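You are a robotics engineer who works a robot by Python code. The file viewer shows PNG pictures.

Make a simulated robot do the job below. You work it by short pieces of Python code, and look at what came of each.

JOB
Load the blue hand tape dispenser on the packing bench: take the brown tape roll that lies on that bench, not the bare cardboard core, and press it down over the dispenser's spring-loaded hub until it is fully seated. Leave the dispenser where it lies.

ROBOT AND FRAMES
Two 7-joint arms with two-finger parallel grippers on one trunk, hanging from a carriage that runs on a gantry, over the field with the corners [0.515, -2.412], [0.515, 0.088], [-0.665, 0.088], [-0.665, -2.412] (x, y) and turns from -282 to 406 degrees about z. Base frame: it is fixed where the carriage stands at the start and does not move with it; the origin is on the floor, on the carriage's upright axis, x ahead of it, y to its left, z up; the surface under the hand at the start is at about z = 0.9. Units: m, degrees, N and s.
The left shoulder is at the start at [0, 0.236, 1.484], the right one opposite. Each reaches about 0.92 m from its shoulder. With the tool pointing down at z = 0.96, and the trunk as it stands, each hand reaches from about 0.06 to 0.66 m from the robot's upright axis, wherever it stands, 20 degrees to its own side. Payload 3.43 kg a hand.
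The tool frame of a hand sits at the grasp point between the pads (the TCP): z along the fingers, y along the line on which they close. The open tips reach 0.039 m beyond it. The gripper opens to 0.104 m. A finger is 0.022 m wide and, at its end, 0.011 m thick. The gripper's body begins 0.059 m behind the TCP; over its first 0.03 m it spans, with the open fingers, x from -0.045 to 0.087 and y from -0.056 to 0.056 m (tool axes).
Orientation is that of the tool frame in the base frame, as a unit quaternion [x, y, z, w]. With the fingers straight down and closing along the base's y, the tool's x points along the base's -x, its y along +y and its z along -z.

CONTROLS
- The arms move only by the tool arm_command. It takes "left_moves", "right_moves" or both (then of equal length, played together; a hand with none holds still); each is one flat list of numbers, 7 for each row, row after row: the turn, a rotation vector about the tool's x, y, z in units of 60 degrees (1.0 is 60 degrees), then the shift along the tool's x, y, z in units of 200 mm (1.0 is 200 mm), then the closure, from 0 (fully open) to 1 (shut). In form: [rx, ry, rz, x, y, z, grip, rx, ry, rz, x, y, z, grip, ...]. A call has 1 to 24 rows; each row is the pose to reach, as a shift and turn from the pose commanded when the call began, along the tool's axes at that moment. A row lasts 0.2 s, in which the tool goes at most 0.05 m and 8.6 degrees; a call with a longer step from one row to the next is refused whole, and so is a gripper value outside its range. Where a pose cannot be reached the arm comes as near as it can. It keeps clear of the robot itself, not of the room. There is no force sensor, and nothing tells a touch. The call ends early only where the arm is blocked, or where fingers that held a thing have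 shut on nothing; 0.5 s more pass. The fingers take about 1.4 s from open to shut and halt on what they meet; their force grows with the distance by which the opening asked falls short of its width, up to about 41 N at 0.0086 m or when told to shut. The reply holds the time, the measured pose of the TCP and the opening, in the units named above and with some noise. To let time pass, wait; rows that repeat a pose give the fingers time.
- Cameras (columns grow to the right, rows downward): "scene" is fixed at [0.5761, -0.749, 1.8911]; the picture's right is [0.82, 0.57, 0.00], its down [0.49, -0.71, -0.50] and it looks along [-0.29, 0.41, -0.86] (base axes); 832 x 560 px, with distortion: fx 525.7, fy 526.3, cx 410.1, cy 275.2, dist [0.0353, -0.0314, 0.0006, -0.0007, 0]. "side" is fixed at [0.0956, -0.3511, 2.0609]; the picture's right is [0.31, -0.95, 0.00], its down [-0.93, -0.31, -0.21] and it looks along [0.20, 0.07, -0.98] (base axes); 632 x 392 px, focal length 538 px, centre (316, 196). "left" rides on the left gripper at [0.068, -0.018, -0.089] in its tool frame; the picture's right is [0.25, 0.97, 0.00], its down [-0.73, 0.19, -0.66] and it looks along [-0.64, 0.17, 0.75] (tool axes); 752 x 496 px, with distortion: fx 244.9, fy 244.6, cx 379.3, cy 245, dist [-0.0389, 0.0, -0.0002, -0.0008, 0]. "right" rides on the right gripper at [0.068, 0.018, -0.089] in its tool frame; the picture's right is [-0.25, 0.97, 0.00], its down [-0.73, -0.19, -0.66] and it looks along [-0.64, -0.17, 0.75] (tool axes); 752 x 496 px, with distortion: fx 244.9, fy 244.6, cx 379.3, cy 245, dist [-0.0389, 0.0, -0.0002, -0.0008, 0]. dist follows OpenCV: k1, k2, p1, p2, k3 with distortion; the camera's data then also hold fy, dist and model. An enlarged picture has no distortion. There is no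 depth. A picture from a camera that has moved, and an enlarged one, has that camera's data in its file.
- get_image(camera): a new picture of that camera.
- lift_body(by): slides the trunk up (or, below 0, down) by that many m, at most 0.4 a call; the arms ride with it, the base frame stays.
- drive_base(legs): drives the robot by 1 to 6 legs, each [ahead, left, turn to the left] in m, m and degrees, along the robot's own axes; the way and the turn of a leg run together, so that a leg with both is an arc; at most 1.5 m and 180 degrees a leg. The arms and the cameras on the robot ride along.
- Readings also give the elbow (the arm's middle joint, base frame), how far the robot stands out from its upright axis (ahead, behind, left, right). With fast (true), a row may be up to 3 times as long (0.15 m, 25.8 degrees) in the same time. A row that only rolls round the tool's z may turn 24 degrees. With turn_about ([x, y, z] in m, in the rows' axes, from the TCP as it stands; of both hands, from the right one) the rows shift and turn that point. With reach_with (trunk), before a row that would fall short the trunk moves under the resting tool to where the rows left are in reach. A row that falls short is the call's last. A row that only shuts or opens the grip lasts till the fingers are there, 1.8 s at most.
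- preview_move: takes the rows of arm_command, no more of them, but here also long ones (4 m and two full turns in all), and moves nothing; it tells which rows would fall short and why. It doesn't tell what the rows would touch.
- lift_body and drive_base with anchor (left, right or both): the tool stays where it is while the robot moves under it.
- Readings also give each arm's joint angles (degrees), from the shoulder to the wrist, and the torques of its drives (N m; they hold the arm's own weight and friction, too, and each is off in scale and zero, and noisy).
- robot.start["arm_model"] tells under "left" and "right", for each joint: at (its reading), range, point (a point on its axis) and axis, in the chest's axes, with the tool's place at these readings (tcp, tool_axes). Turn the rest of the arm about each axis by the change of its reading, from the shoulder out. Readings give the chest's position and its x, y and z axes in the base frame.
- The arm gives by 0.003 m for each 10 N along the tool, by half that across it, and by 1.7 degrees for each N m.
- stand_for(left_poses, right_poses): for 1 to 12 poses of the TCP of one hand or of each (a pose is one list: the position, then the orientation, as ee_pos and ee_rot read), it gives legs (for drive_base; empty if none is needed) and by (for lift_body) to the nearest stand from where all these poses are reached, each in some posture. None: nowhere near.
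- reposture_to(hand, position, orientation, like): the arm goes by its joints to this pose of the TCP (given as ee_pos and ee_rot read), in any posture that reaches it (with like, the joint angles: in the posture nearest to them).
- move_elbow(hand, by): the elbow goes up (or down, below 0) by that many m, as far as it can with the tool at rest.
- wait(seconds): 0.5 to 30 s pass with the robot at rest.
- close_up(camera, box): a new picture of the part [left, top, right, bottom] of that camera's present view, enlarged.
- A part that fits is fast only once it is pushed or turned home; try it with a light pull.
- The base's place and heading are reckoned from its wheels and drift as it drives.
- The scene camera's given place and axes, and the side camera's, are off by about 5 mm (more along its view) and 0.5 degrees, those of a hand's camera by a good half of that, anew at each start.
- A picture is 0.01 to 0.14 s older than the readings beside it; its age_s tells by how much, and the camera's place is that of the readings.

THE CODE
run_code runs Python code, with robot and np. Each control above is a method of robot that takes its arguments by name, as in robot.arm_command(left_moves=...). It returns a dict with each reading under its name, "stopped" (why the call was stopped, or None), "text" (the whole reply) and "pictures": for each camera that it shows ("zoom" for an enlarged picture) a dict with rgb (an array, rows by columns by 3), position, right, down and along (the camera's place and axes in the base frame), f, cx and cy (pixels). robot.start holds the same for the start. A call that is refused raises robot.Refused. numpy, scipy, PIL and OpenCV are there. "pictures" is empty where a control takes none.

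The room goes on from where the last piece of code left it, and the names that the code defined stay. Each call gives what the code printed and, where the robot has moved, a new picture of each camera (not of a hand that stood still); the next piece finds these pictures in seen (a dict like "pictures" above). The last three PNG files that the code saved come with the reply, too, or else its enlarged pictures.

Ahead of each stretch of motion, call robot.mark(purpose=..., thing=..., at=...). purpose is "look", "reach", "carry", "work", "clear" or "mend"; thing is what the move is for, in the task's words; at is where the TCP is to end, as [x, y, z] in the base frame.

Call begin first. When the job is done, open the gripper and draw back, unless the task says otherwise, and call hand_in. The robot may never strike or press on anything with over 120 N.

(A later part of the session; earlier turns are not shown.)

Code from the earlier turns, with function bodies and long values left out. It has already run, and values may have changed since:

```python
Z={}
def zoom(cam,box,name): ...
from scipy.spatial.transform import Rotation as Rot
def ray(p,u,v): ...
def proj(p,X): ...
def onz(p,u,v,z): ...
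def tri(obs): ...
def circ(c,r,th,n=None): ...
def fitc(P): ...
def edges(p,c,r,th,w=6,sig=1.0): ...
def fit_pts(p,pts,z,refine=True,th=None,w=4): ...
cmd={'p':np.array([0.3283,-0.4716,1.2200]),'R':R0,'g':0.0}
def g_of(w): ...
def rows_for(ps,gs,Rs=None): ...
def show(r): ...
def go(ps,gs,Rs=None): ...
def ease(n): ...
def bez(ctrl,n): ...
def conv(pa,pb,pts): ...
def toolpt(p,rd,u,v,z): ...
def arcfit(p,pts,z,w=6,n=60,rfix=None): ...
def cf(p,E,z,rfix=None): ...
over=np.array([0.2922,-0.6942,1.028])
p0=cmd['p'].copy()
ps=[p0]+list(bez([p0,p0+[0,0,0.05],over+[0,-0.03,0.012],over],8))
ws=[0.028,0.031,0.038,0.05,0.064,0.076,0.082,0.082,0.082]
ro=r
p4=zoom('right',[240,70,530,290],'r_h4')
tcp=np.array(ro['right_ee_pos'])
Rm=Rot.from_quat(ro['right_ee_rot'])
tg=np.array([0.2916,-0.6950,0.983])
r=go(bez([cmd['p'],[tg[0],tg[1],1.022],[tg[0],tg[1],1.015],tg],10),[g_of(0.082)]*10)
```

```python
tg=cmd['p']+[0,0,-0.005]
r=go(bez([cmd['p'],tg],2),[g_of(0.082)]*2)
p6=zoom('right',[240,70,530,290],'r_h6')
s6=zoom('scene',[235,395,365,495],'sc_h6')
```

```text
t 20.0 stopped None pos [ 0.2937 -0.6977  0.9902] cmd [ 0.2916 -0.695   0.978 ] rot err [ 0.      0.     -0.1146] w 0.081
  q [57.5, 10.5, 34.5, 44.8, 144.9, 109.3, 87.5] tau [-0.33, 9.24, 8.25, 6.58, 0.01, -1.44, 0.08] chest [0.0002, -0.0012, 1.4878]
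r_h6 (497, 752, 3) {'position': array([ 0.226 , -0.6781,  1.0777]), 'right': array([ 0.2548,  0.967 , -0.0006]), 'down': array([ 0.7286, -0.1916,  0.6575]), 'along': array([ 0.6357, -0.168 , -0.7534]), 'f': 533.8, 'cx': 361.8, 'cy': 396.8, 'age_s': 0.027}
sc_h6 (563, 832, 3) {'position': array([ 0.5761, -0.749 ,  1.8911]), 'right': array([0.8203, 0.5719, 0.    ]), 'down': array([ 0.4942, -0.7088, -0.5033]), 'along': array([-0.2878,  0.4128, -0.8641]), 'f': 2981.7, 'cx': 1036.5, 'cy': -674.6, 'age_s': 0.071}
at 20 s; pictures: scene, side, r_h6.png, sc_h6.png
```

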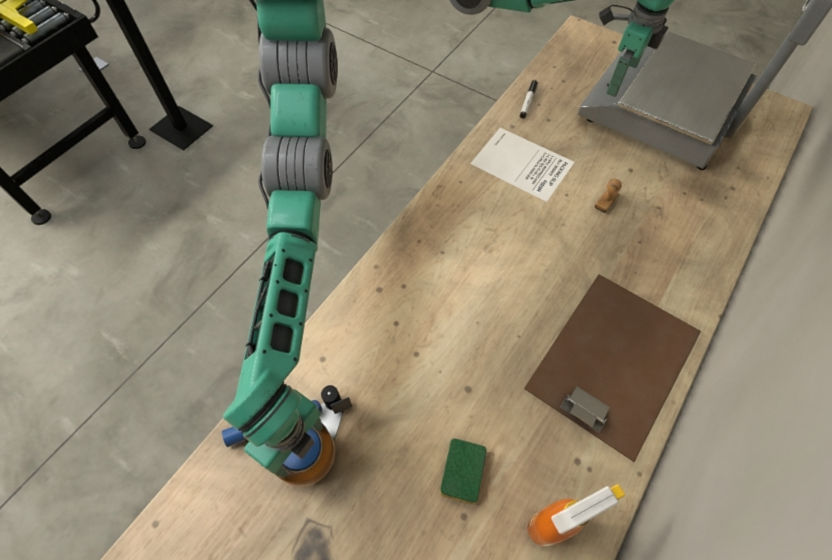

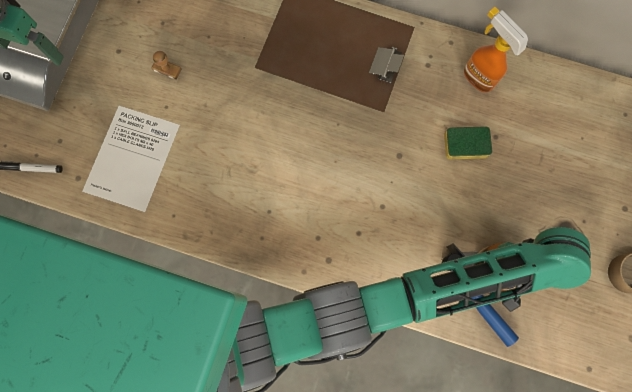

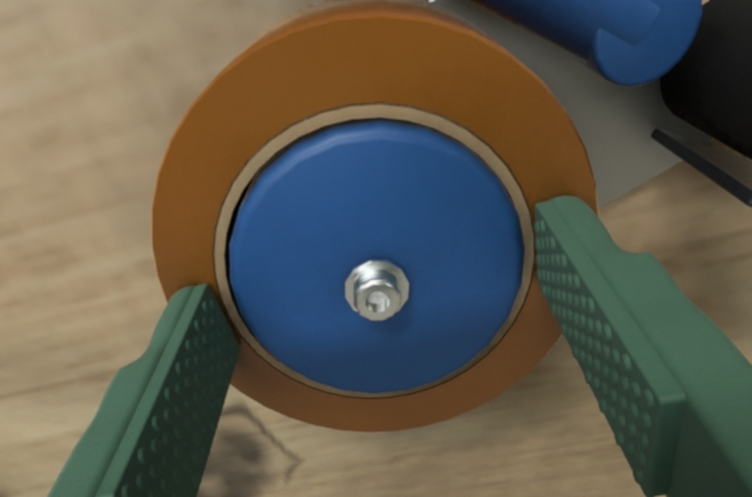

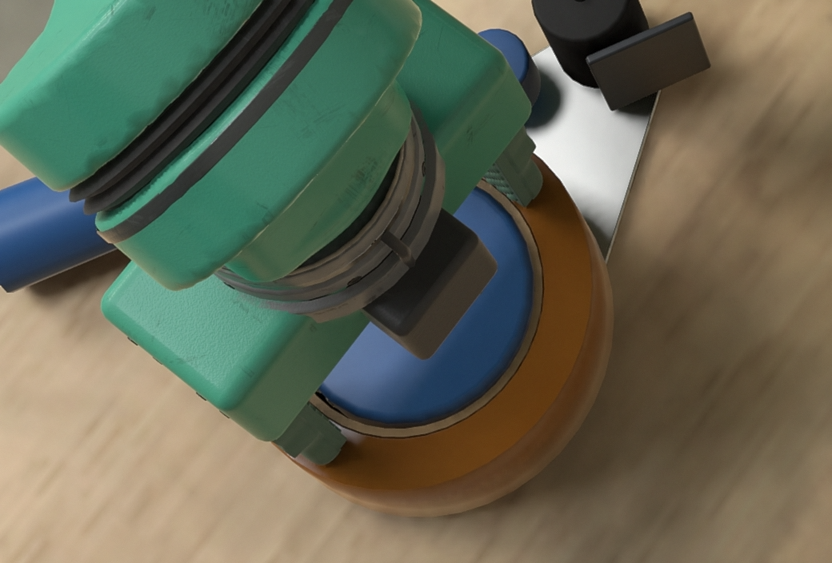

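```python
end=np.array([0.29,-0.58,1.15])
robot.mark(purpose="clear",thing="loaded tape dispenser",at=list(end))
p0=cmd['p'].copy()
ps=bez([p0,p0+[0,0,0.08],p0+[0,0,0.14],end],11)
gs=[g_of(np.interp(q[2],[1.0,1.08],[0.082,0.104])) for q in ps]
r=go(ps,gs)
sf=zoom('scene',[255,405,360,495],'sc_f')
pf=zoom('right',[130,40,380,220],'r_f')
df=zoom('side',[450,225,560,315],'sd_f')
```

```text
t 22.5 stopped None pos [ 0.2911 -0.5799  1.1498] cmd [ 0.29 -0.58  1.15] rot err [-0.1146 -0.1146  0.    ] w 0.1039
  q [49.8, -19.5, 66.1, 66.4, 119.5, 148.4, 69.7] tau [0.09, 12.25, 15.58, 12.94, -0.14, 0.13, -0.01] chest [-0.0005, 0.0009, 1.4892]
sc_f (563, 832, 3) {'position': array([ 0.5761, -0.749 ,  1.8911]), 'right': array([0.8203, 0.5719, 0.    ]), 'down': array([ 0.4942, -0.7088, -0.5033]), 'along': array([-0.2878,  0.4128, -0.8641]), 'f': 3317.5, 'cx': 1059.6, 'cy': -813.9, 'age_s': 0.098}
r_f (497, 752, 3) {'position': array([ 0.223 , -0.5618,  1.2396]), 'right': array([ 0.254 ,  0.9672, -0.0019]), 'down': array([ 0.7276, -0.1899,  0.6592]), 'along': array([ 0.6372, -0.1689, -0.752 ]), 'f': 617.5, 'cx': 714.9, 'cy': 560.2, 'age_s': 0.021}
sd_f (392, 632, 3) {'position': array([ 0.0956, -0.3511,  2.0609]), 'right': array([ 0.3133, -0.9497,  0.    ]), 'down': array([-0.9287, -0.3063, -0.2089]), 'along': array([ 0.1984,  0.0654, -0.9779]), 'f': 2341.9, 'cx': -507.2, 'cy': -126.3, 'age_s': 0.066}
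at 22 s; pictures: scene, right, side, sc_f.png, r_f.png, sd_f.png
```

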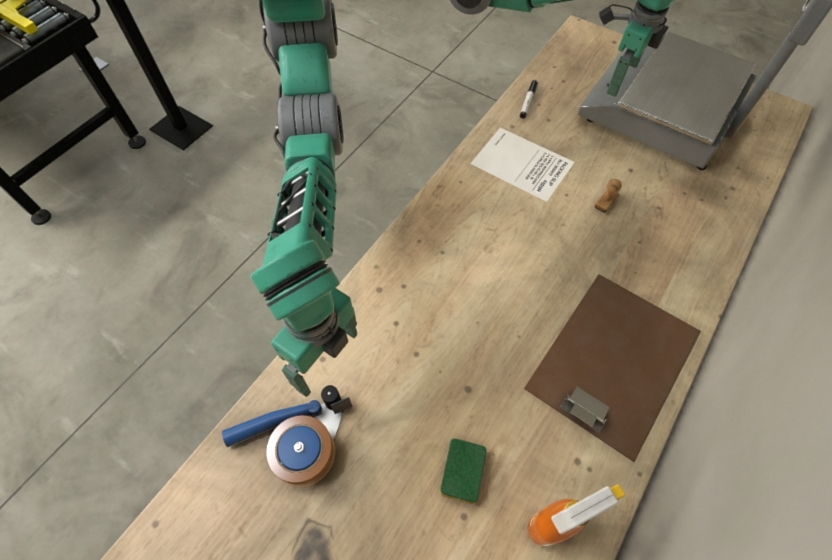

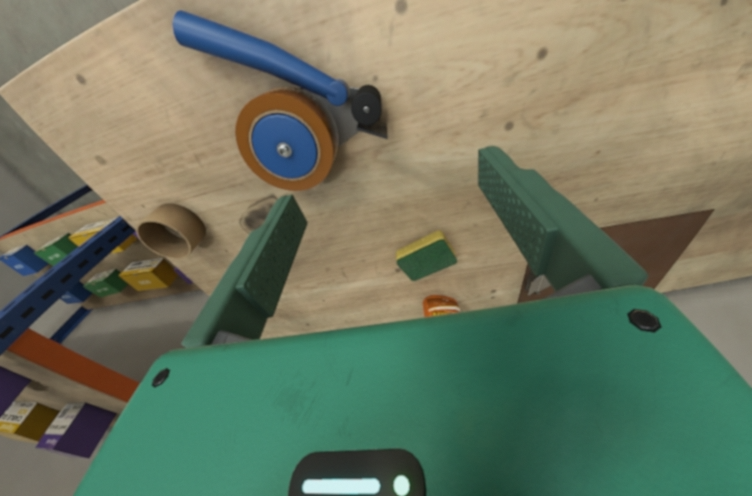

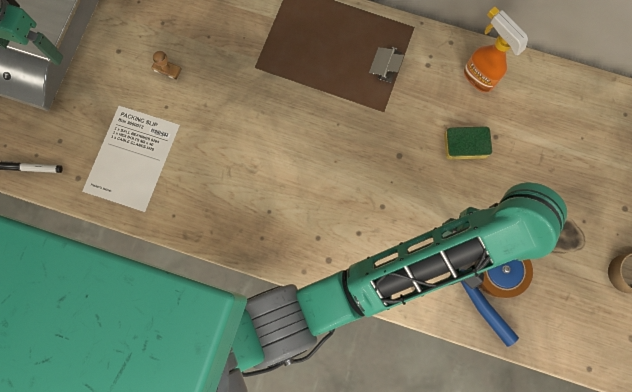

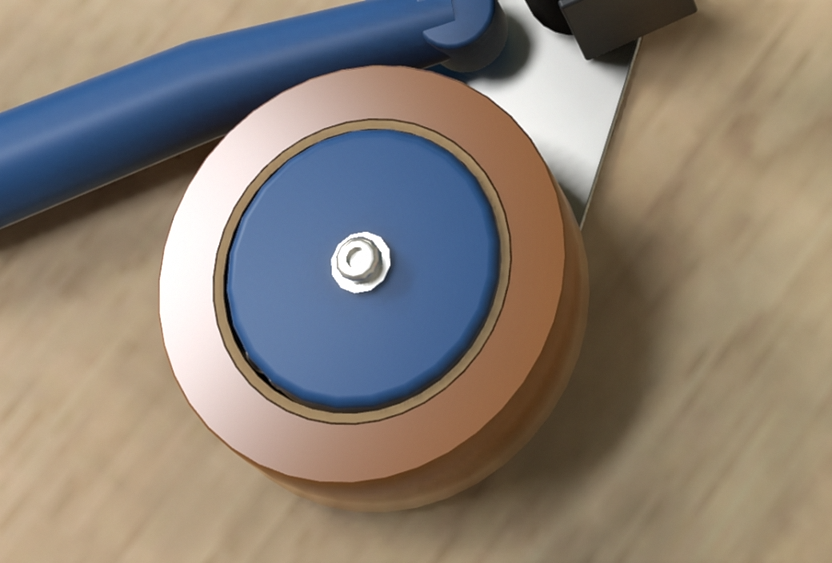

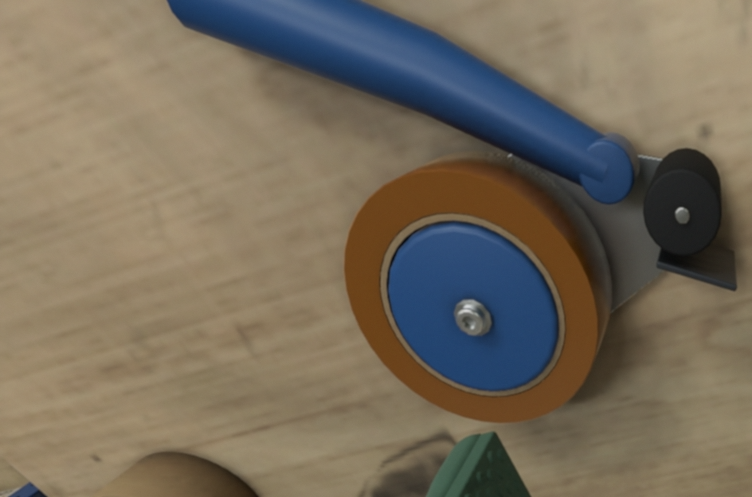

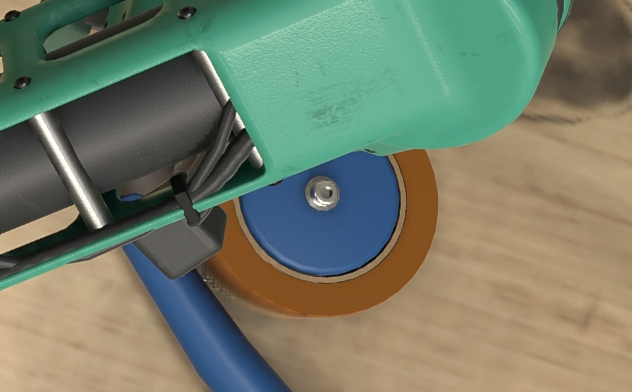

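```python
a=onz(Z['sc_hub'],366.5,242.5,0.952);b=onz(sf,360.5,262.5,0.952);print('hub shift',b-a)
print('roll top scene',fit_pts(sf,[(160,290),(385,65),(565,255),(345,482),(210,152),(510,400)],0.949)[:2])
for z in [0.898,0.9,0.902,0.904]:
    print(z,'roll bottom scene',cf(sf,arcfit(sf,[(290,489),(385,511),(470,490),(540,428),(580,350),(589,280)],z,w=4),z,0.056))
for z in [0.952,0.954,0.956]:
    print(z,'hand',fit_pts(pf,[(345,265),(400,180),(598,320),(510,422),(390,360)],z,False)[:2],onz(pf,473,317,0.957))
```

```text
hub shift [ 0.0017 -0.0025  0.    ]
roll top scene (array([ 0.3019, -0.6925,  0.0557]), np.float64(0.0001862598695251309))
0.898 roll bottom scene (array([ 0.3011, -0.6922,  0.0566]), np.float64(0.00031), array([ 0.3017, -0.6923]))
0.9 roll bottom scene (array([ 0.3017, -0.6923,  0.0565]), np.float64(0.00031), array([ 0.3022, -0.6924]))
0.902 roll bottom scene (array([ 0.3022, -0.6924,  0.0563]), np.float64(0.0003), array([ 0.3026, -0.6925]))
0.904 roll bottom scene (array([ 0.3028, -0.6925,  0.0562]), np.float64(0.0003), array([ 0.303 , -0.6926]))
0.952 hand (array([ 0.2932, -0.694 ,  0.0556]), np.float64(0.0013286610053739418)) [ 0.2932 -0.694   0.957 ]
0.954 hand (array([ 0.2927, -0.6931,  0.0552]), np.float64(0.0013191294504293952)) [ 0.2932 -0.694   0.957 ]
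0.956 hand (array([ 0.2922, -0.6921,  0.0548]), np.float64(0.0013095971465770613)) [ 0.2932 -0.694   0.957 ]
at 22 s; pictures: none, as the robot has not moved
```

Request:
hand_in()

```text
Handed in.
```

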